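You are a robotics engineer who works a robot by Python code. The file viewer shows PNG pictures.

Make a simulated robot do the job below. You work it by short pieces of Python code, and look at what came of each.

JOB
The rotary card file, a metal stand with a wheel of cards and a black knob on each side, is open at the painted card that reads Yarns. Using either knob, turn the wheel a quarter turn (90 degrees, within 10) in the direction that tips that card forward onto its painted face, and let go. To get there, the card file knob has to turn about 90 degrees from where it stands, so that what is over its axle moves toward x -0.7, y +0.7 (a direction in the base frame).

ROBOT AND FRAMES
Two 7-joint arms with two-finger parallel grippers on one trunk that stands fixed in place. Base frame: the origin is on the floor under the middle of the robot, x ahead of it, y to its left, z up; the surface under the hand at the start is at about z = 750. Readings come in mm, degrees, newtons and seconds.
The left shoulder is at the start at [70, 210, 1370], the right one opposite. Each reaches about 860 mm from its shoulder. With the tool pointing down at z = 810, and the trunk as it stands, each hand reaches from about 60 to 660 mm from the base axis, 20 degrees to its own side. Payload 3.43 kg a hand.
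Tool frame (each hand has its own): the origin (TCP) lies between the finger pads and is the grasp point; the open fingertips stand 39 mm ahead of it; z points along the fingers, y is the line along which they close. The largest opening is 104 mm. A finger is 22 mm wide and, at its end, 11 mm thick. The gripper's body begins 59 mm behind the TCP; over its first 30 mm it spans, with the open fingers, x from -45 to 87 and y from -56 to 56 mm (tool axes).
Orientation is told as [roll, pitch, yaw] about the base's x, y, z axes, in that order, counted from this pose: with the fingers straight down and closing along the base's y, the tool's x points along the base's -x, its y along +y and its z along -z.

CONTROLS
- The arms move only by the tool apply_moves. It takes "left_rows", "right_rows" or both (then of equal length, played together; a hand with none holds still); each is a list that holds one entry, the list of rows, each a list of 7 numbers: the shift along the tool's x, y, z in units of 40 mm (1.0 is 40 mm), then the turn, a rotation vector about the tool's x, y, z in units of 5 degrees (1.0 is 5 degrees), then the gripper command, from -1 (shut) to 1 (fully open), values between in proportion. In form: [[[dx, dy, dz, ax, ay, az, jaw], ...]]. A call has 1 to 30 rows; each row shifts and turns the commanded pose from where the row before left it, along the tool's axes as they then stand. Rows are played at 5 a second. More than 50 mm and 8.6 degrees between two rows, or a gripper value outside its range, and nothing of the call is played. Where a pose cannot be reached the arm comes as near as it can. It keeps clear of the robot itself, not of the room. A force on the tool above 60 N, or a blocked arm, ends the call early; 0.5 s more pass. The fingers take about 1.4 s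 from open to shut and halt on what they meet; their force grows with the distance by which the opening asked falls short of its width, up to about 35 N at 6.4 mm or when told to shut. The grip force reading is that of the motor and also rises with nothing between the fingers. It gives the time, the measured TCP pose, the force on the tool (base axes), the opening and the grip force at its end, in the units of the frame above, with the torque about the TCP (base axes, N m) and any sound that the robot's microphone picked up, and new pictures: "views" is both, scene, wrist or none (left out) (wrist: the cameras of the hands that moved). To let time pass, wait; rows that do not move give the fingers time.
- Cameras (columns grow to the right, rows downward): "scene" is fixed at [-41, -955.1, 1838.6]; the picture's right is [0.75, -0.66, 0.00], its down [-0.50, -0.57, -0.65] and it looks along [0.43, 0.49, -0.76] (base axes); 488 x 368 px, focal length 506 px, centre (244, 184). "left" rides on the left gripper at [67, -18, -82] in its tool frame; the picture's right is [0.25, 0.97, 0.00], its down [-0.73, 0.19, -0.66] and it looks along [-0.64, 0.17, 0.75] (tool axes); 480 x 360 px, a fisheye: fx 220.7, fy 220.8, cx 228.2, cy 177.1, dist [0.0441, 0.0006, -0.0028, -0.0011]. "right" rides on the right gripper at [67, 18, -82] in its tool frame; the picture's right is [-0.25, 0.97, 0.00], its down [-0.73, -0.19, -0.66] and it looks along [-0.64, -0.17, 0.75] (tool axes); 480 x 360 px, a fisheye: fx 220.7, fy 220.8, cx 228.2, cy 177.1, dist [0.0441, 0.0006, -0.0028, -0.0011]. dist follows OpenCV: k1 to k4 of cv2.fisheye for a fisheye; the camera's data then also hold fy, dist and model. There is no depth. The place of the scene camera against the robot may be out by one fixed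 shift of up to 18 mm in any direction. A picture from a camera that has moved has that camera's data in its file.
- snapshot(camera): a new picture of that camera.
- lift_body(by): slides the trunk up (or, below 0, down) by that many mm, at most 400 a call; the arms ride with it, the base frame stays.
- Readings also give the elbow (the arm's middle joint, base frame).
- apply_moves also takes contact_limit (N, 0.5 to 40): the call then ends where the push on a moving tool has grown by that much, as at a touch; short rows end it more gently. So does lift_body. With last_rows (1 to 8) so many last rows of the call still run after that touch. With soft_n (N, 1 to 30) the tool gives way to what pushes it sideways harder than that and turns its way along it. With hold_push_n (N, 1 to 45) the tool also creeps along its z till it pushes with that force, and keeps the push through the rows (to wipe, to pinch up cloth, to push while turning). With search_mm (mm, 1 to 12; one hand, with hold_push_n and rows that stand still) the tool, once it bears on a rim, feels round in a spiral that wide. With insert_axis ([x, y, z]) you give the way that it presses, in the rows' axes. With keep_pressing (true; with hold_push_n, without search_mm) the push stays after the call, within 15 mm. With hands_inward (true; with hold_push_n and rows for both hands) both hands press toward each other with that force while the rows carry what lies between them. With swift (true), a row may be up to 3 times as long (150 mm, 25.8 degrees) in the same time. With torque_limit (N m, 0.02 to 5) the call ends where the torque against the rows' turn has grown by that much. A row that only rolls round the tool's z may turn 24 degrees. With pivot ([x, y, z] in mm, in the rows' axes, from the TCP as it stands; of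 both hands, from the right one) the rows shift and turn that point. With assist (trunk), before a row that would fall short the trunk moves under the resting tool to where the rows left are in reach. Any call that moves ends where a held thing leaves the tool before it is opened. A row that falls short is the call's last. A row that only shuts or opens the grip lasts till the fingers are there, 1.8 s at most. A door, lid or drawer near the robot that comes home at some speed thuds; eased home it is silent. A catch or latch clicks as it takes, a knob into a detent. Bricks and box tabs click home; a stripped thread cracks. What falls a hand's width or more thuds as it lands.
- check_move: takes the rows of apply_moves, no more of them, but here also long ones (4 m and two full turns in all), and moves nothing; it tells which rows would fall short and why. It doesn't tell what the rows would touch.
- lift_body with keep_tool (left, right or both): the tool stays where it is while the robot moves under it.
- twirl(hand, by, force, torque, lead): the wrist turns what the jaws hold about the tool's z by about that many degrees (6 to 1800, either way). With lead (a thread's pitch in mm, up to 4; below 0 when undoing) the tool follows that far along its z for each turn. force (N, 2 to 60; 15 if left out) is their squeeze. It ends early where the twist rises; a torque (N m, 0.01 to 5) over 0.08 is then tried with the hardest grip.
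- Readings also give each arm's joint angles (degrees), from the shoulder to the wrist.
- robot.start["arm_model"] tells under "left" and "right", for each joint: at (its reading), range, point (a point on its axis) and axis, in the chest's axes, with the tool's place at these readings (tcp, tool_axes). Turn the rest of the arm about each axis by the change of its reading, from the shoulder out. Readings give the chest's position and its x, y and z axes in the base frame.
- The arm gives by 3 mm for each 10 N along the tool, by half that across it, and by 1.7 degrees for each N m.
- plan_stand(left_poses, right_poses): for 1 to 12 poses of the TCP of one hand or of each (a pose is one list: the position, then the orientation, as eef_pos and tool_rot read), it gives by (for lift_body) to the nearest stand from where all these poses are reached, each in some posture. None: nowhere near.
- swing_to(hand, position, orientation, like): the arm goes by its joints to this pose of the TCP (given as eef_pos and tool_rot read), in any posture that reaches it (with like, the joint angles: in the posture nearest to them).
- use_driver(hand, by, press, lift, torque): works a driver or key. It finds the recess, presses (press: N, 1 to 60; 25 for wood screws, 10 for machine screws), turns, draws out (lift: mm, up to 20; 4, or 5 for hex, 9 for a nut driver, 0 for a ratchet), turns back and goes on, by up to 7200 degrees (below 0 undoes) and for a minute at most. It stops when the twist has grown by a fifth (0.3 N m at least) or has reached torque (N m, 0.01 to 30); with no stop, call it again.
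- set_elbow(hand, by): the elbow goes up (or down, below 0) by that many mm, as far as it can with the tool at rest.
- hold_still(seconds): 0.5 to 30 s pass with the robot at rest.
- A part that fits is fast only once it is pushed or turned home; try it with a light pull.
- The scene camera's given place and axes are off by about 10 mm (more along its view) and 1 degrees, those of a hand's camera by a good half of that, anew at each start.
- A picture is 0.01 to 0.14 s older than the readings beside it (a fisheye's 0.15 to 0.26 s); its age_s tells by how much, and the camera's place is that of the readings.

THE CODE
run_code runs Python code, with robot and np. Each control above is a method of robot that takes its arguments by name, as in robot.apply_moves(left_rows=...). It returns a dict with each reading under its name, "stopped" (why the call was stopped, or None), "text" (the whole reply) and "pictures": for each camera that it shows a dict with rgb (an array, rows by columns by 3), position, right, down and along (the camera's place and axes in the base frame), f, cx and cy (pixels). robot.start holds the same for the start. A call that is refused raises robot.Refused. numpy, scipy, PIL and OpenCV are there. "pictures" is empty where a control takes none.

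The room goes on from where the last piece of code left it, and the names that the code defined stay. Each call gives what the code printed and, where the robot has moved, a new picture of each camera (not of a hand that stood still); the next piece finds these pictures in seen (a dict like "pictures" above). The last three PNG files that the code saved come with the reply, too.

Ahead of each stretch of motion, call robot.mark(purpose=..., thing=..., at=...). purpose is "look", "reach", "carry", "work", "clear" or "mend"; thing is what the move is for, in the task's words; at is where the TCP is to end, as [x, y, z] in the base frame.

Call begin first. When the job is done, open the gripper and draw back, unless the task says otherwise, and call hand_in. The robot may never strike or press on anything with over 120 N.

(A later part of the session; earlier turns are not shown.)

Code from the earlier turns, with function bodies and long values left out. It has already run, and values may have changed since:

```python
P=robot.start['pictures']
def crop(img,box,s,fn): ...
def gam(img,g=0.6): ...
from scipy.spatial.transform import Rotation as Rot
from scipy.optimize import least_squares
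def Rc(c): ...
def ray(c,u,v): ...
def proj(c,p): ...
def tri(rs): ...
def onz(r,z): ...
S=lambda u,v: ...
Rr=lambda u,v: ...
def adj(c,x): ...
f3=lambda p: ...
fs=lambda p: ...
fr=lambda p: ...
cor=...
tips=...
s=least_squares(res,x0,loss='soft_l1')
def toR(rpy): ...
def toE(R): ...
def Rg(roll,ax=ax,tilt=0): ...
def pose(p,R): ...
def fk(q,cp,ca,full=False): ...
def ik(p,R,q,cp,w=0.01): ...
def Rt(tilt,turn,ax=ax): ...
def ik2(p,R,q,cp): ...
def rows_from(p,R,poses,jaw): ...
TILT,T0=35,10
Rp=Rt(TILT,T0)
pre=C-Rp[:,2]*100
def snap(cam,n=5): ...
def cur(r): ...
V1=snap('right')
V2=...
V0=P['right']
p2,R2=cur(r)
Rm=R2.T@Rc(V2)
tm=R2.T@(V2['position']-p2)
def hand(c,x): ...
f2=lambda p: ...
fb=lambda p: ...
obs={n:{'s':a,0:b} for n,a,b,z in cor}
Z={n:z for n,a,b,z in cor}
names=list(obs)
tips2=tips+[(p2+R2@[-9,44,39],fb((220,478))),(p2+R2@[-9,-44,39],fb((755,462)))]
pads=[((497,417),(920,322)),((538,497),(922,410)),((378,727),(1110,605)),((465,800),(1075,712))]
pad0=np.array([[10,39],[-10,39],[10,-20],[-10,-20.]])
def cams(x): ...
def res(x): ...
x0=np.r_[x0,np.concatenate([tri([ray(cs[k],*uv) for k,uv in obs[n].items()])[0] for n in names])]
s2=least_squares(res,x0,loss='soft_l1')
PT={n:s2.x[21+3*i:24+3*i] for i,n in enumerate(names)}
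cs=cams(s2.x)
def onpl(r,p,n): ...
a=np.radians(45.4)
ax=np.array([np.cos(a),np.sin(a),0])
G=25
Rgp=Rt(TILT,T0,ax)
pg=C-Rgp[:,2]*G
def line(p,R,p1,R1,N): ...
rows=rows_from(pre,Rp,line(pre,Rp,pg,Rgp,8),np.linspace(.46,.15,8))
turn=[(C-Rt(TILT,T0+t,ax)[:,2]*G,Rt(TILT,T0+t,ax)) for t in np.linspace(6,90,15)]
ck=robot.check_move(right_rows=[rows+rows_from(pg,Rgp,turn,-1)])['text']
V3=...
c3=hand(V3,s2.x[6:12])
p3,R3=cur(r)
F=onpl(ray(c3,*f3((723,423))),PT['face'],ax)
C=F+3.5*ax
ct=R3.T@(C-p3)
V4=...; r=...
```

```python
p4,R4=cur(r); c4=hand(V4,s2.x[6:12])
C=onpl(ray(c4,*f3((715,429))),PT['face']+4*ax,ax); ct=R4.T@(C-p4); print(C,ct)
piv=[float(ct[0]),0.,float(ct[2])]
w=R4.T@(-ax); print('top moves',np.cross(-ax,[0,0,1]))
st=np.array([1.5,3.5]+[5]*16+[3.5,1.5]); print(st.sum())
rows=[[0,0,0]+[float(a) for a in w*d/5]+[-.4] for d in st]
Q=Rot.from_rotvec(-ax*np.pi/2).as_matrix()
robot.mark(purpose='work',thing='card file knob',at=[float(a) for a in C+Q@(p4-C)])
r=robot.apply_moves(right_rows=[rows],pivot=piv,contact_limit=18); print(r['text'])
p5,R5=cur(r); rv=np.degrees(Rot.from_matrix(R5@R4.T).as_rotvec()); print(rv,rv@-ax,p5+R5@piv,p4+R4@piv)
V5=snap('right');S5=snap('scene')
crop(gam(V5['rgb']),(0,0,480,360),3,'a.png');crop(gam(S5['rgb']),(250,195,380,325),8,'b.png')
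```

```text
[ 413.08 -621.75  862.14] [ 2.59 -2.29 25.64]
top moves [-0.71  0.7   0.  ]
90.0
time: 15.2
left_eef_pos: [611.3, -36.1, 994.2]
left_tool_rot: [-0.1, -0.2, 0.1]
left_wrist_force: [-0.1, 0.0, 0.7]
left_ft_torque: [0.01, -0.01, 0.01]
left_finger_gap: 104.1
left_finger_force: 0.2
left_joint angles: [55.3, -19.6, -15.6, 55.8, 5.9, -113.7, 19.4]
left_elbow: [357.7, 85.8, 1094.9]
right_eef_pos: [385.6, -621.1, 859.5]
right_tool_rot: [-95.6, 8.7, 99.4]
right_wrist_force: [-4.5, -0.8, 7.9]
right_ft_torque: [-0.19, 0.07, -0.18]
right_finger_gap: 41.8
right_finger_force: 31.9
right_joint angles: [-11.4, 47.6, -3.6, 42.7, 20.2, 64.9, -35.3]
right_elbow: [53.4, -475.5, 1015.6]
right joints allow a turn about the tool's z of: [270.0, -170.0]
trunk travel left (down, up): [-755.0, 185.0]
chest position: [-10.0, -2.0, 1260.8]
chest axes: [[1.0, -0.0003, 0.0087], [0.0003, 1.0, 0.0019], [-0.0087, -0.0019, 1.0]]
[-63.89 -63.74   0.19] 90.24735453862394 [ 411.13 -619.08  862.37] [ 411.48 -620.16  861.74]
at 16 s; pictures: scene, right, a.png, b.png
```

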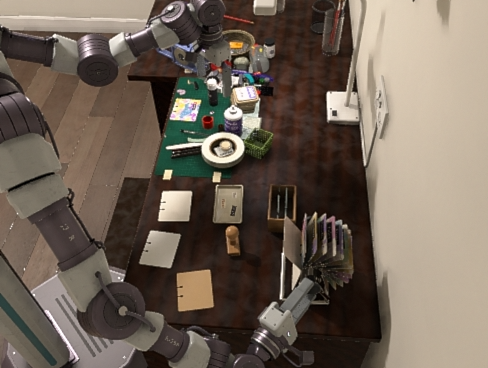

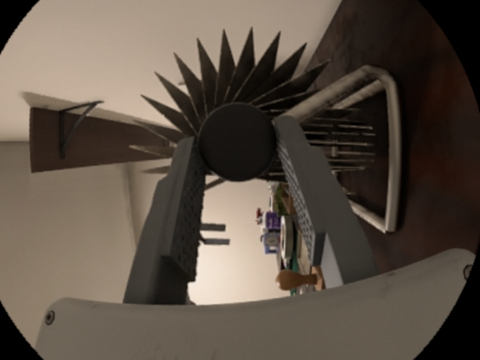

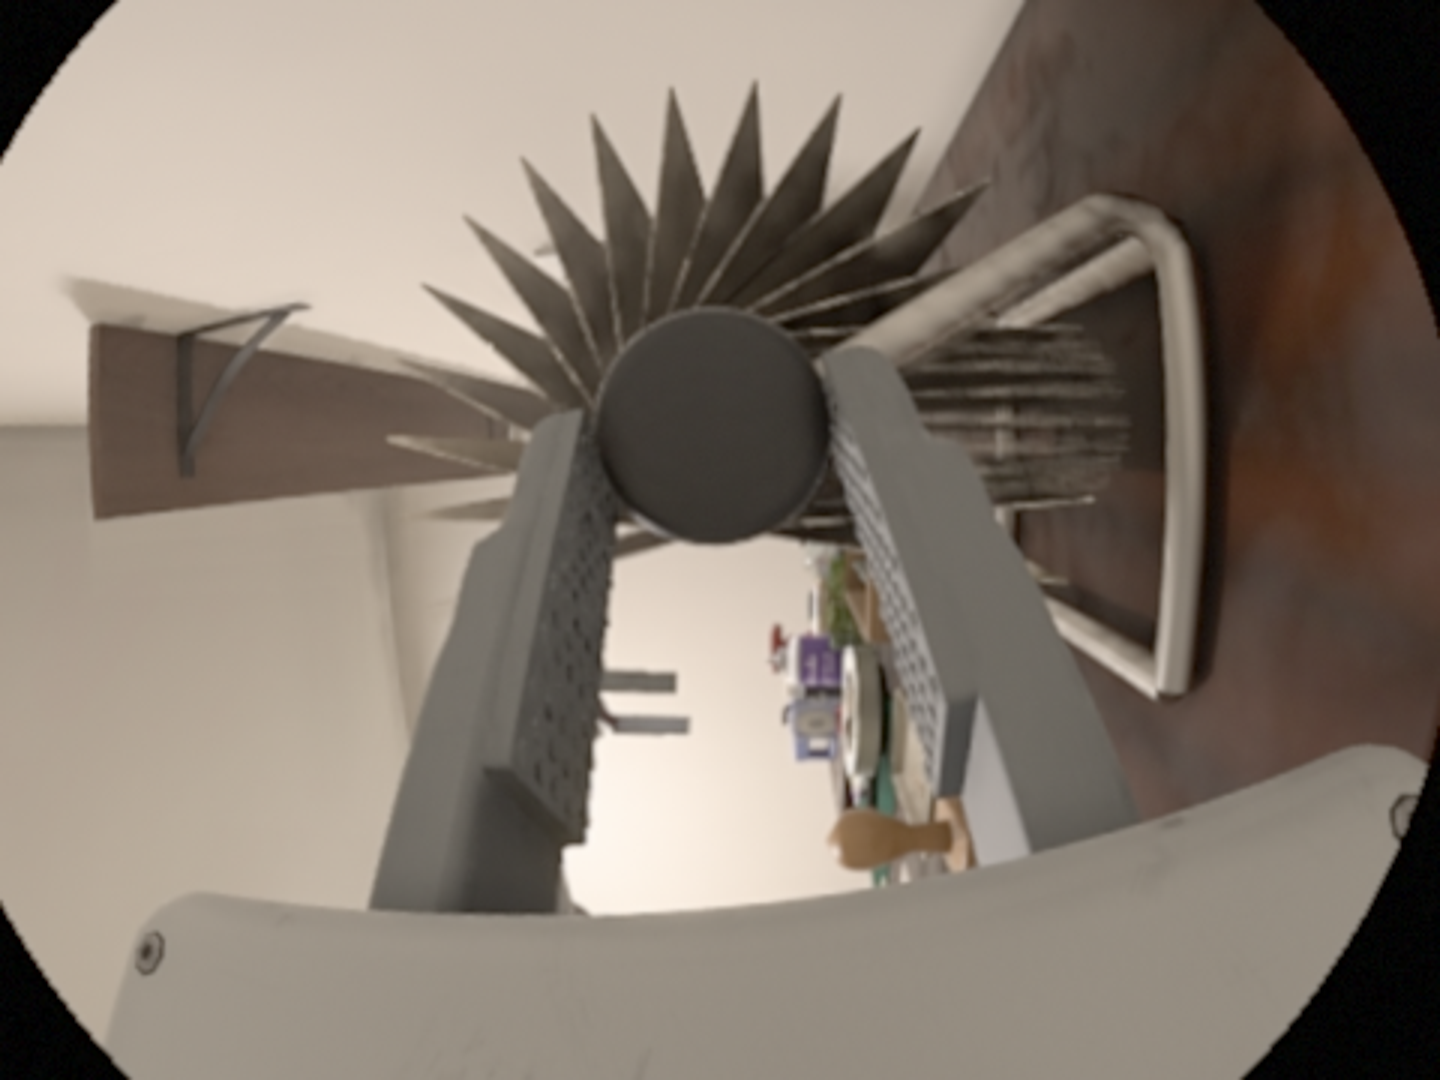

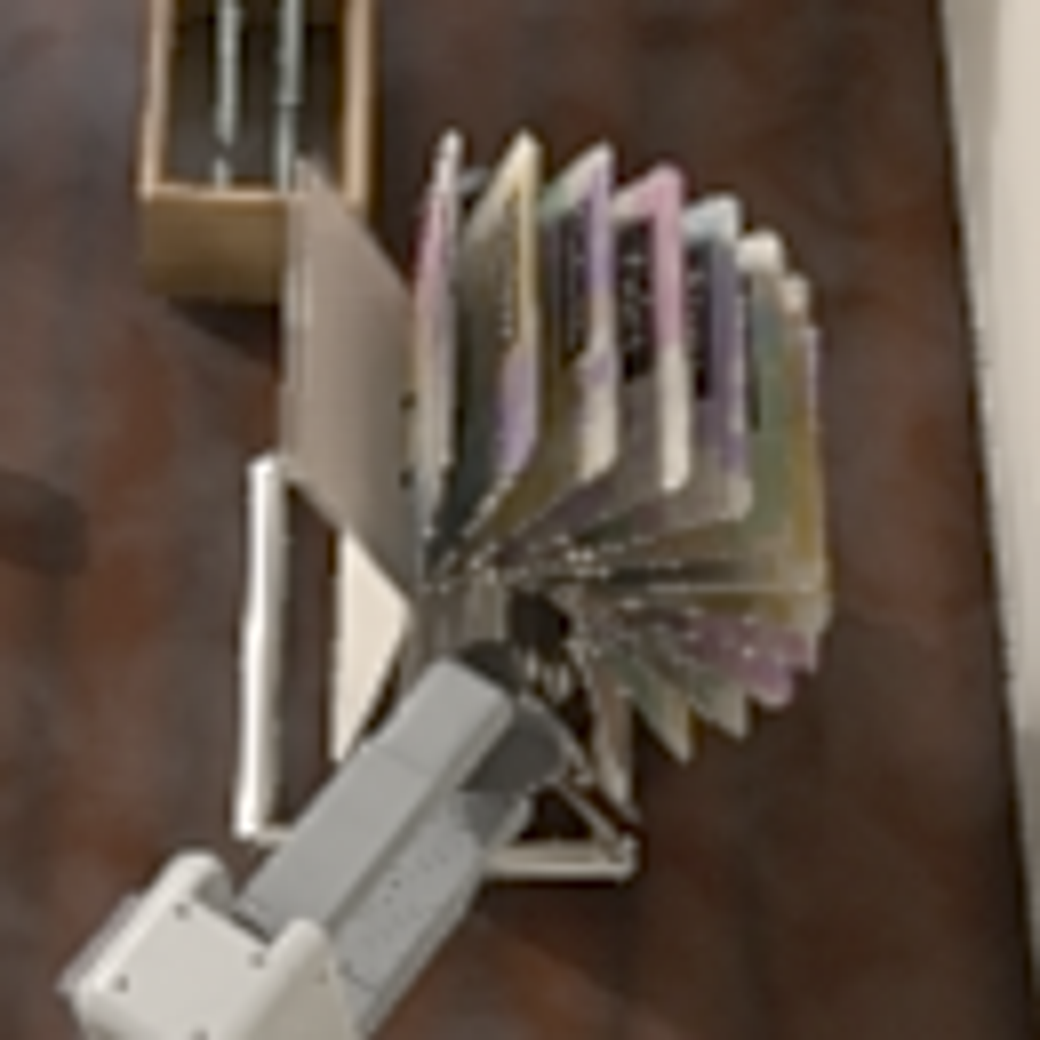

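```python
st=[3,9,15,19,19,15,9,3]
rows=[[0,0,0,0,0,0,.1]]+[[0,0,-d/40,0,0,0,float(j)] for d,j in zip(st,[.1,.1,.2,.4,.6,.8,1,1])]
ck=robot.check_move(right_rows=[rows])['text'];print(ck)
if 'every row' in ck:
    robot.mark(purpose='clear',thing='card file knob',at=[float(a) for a in p5-R5[:,2]*sum(st)])
    r=robot.apply_moves(right_rows=[rows]); print(r['text'])
    V6=snap('right');S6=snap('scene')
    crop(gam(V6['rgb']),(0,0,480,360),3,'a.png');crop(gam(S6['rgb']),(250,195,380,325),8,'b.png')
```

```text
every row is in reach
time: 20.8
left_eef_pos: [612.1, -37.1, 993.9]
left_tool_rot: [0.0, -0.2, 0.1]
left_wrist_force: [-0.1, -0.7, -0.3]
left_ft_torque: [-0.02, -0.02, -0.01]
left_finger_gap: 104.1
left_finger_force: 0.1
left_joint angles: [55.3, -19.6, -15.5, 55.9, 5.9, -113.7, 19.3]
left_elbow: [357.7, 85.8, 1094.9]
right_eef_pos: [296.2, -639.5, 847.8]
right_tool_rot: [-95.8, 8.0, 99.7]
right_wrist_force: [-0.2, -0.8, 0.2]
right_ft_torque: [-0.02, 0.01, 0.0]
right_finger_gap: 104.1
right_finger_force: 0.1
right_joint angles: [-19.3, 45.3, 5.2, 37.0, 21.6, 77.0, -32.8]
right_elbow: [13.9, -466.8, 1015.0]
right joints allow a turn about the tool's z of: [260.0, -160.0]
trunk travel left (down, up): [-755.0, 185.0]
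chest position: [-8.6, -4.1, 1261.1]
chest axes: [[1.0, 0.0, 0.0079], [0.0, 1.0, 0.0027], [-0.0079, -0.0027, 1.0]]
at 21 s; pictures: scene, right, a.png, b.png
```

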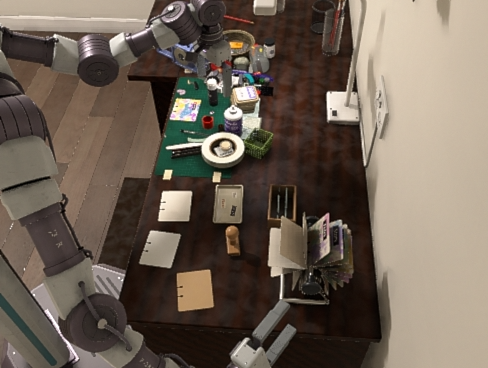

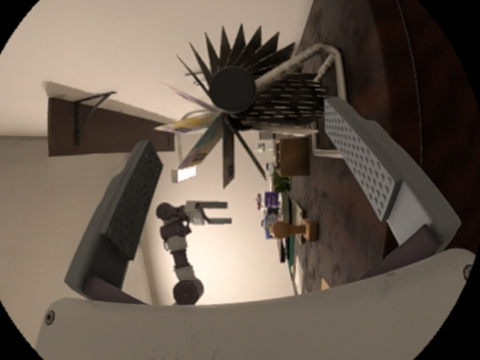

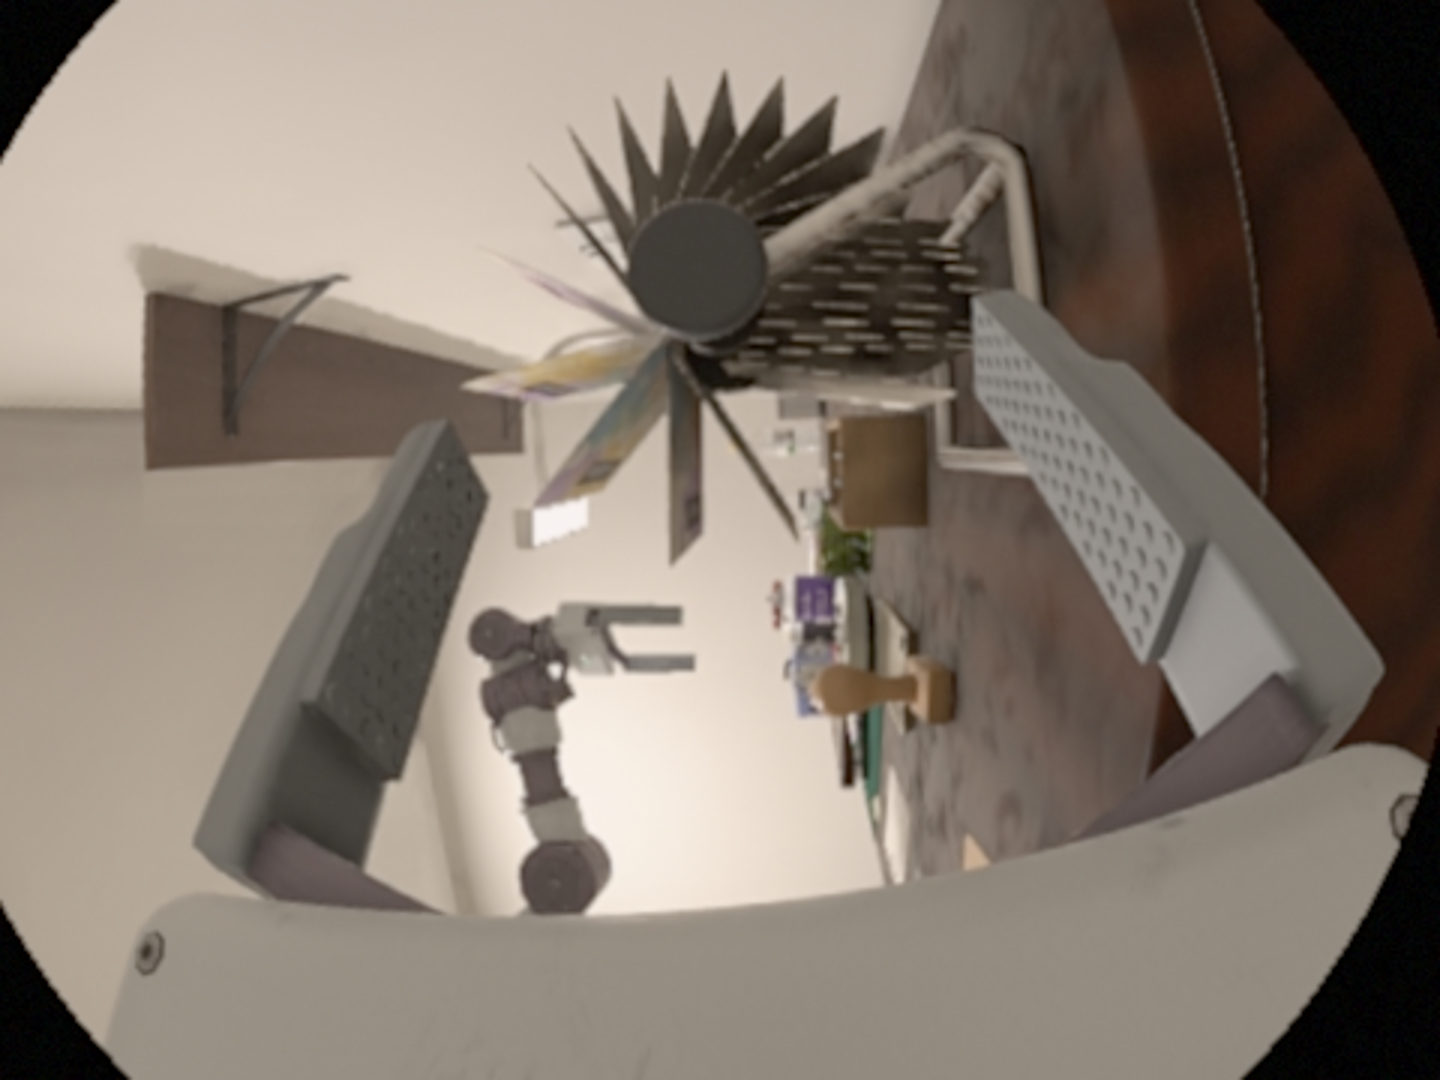

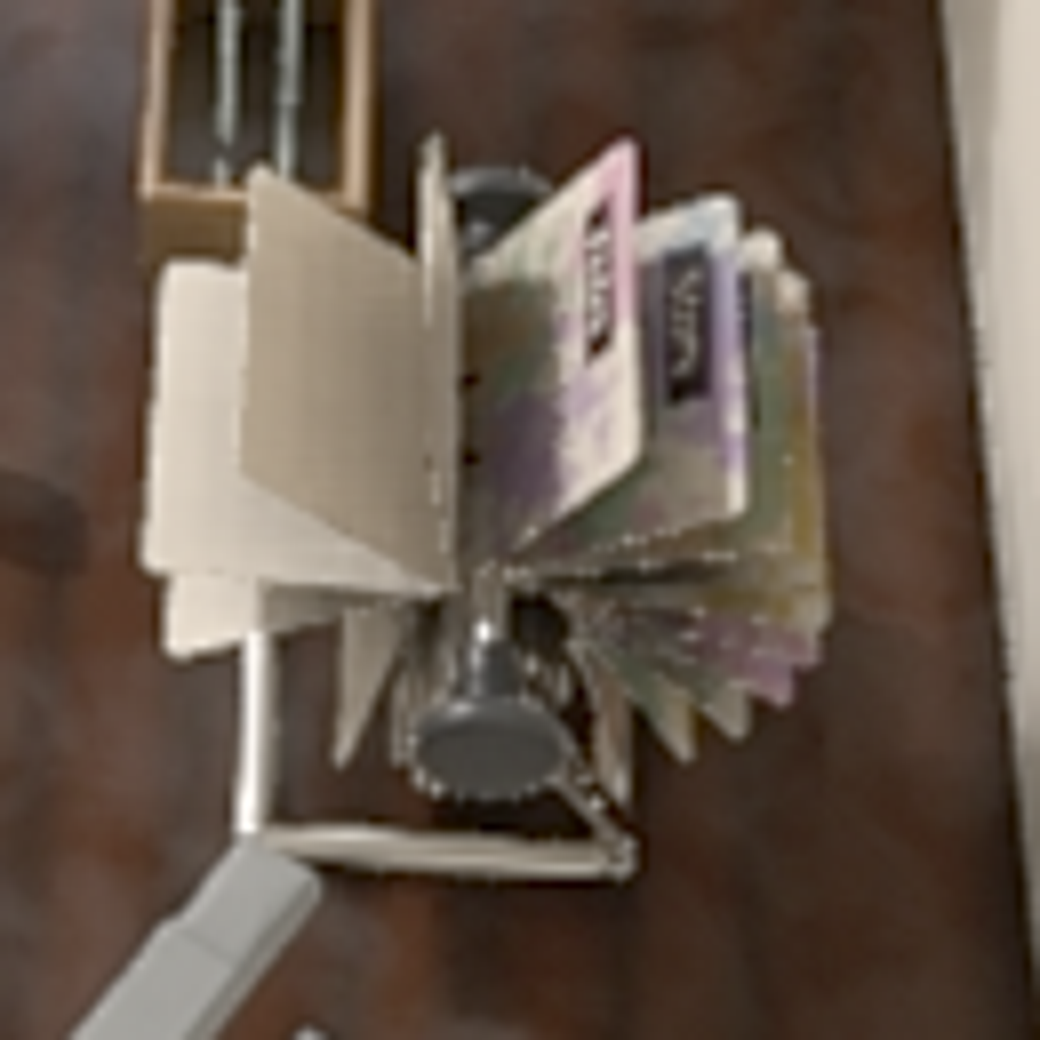

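```python
r=robot.hold_still(seconds=4); print(r['time'])
V7=snap('right');S7=snap('scene')
crop(gam(V7['rgb']),(0,0,480,360),3,'a.png');crop(gam(S7['rgb']),(250,195,380,325),8,'b.png')
```

```text
24.8
at 25 s; pictures: scene, a.png, b.png
```

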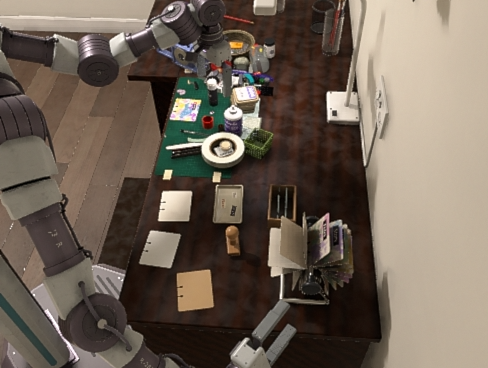

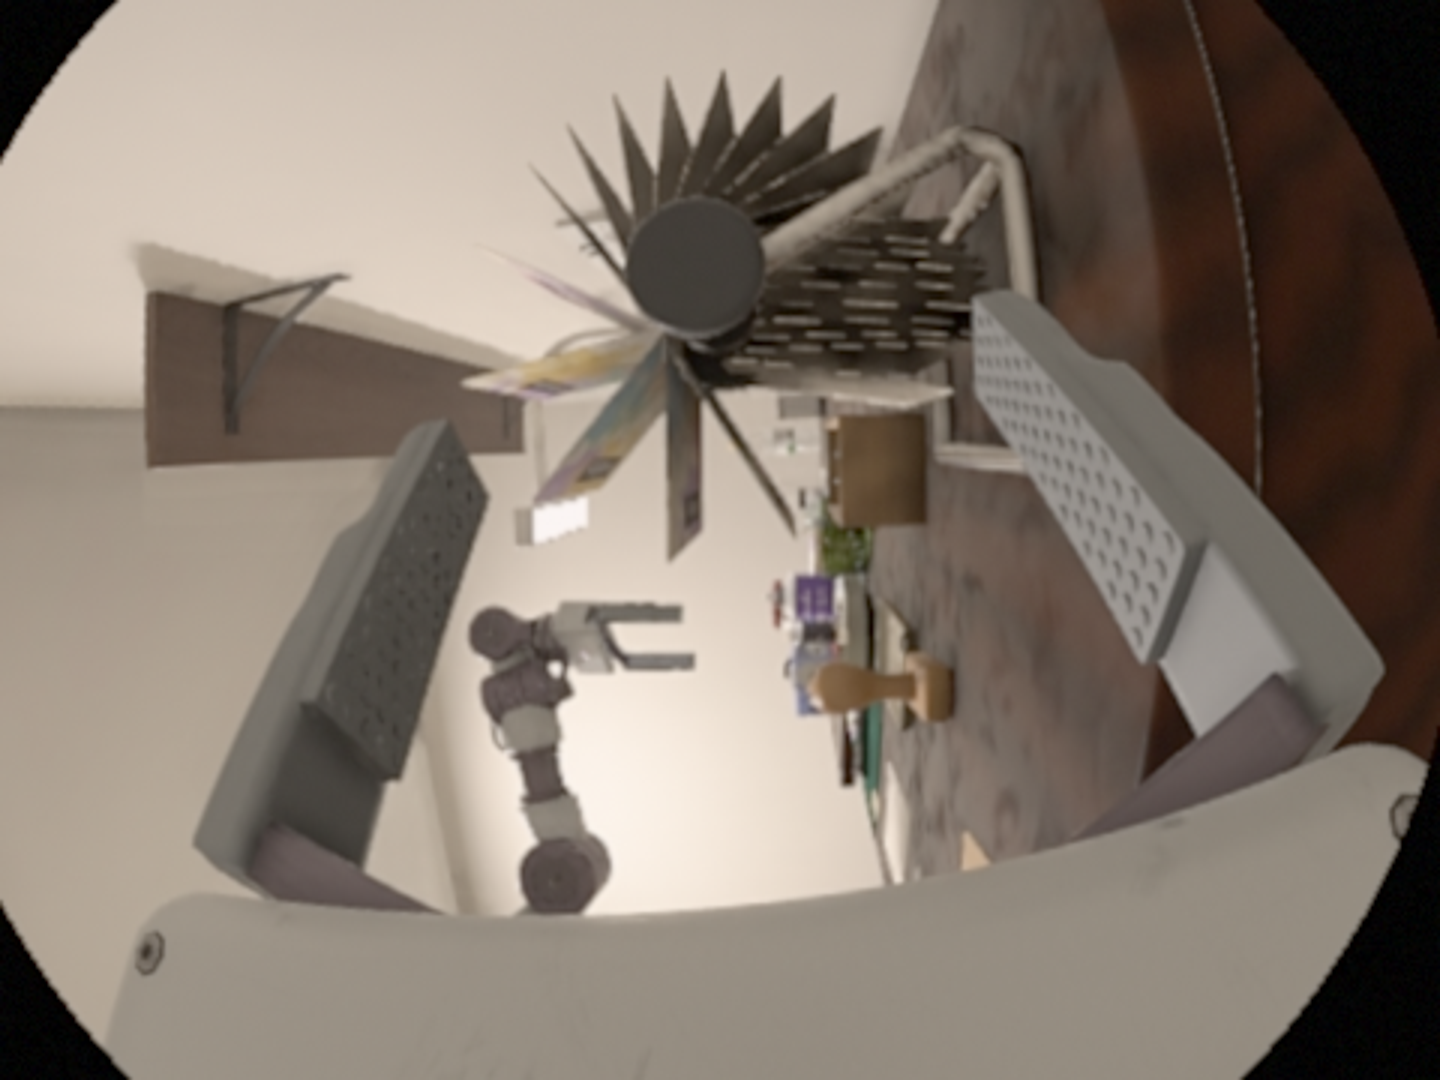

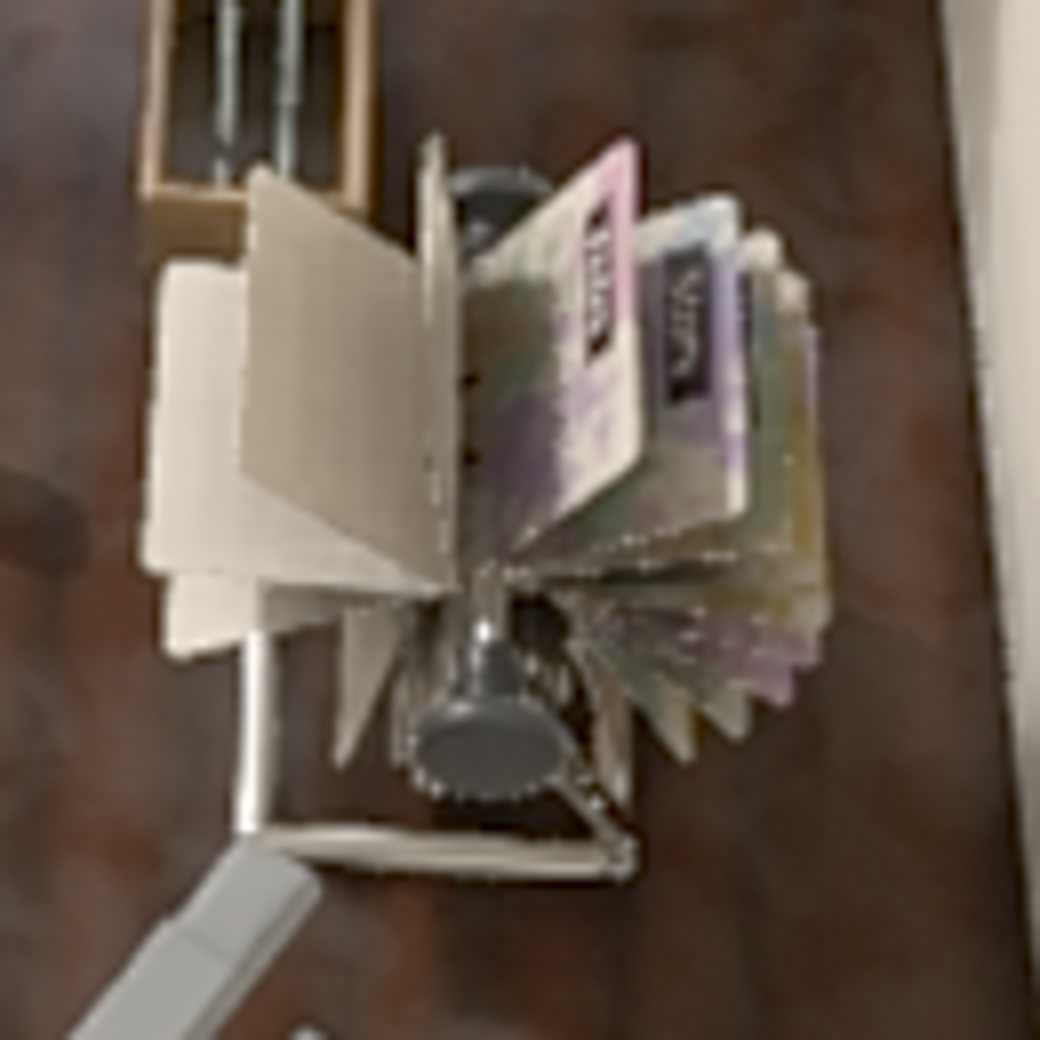

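Request:
hand_in()

```text
Handed in.
```

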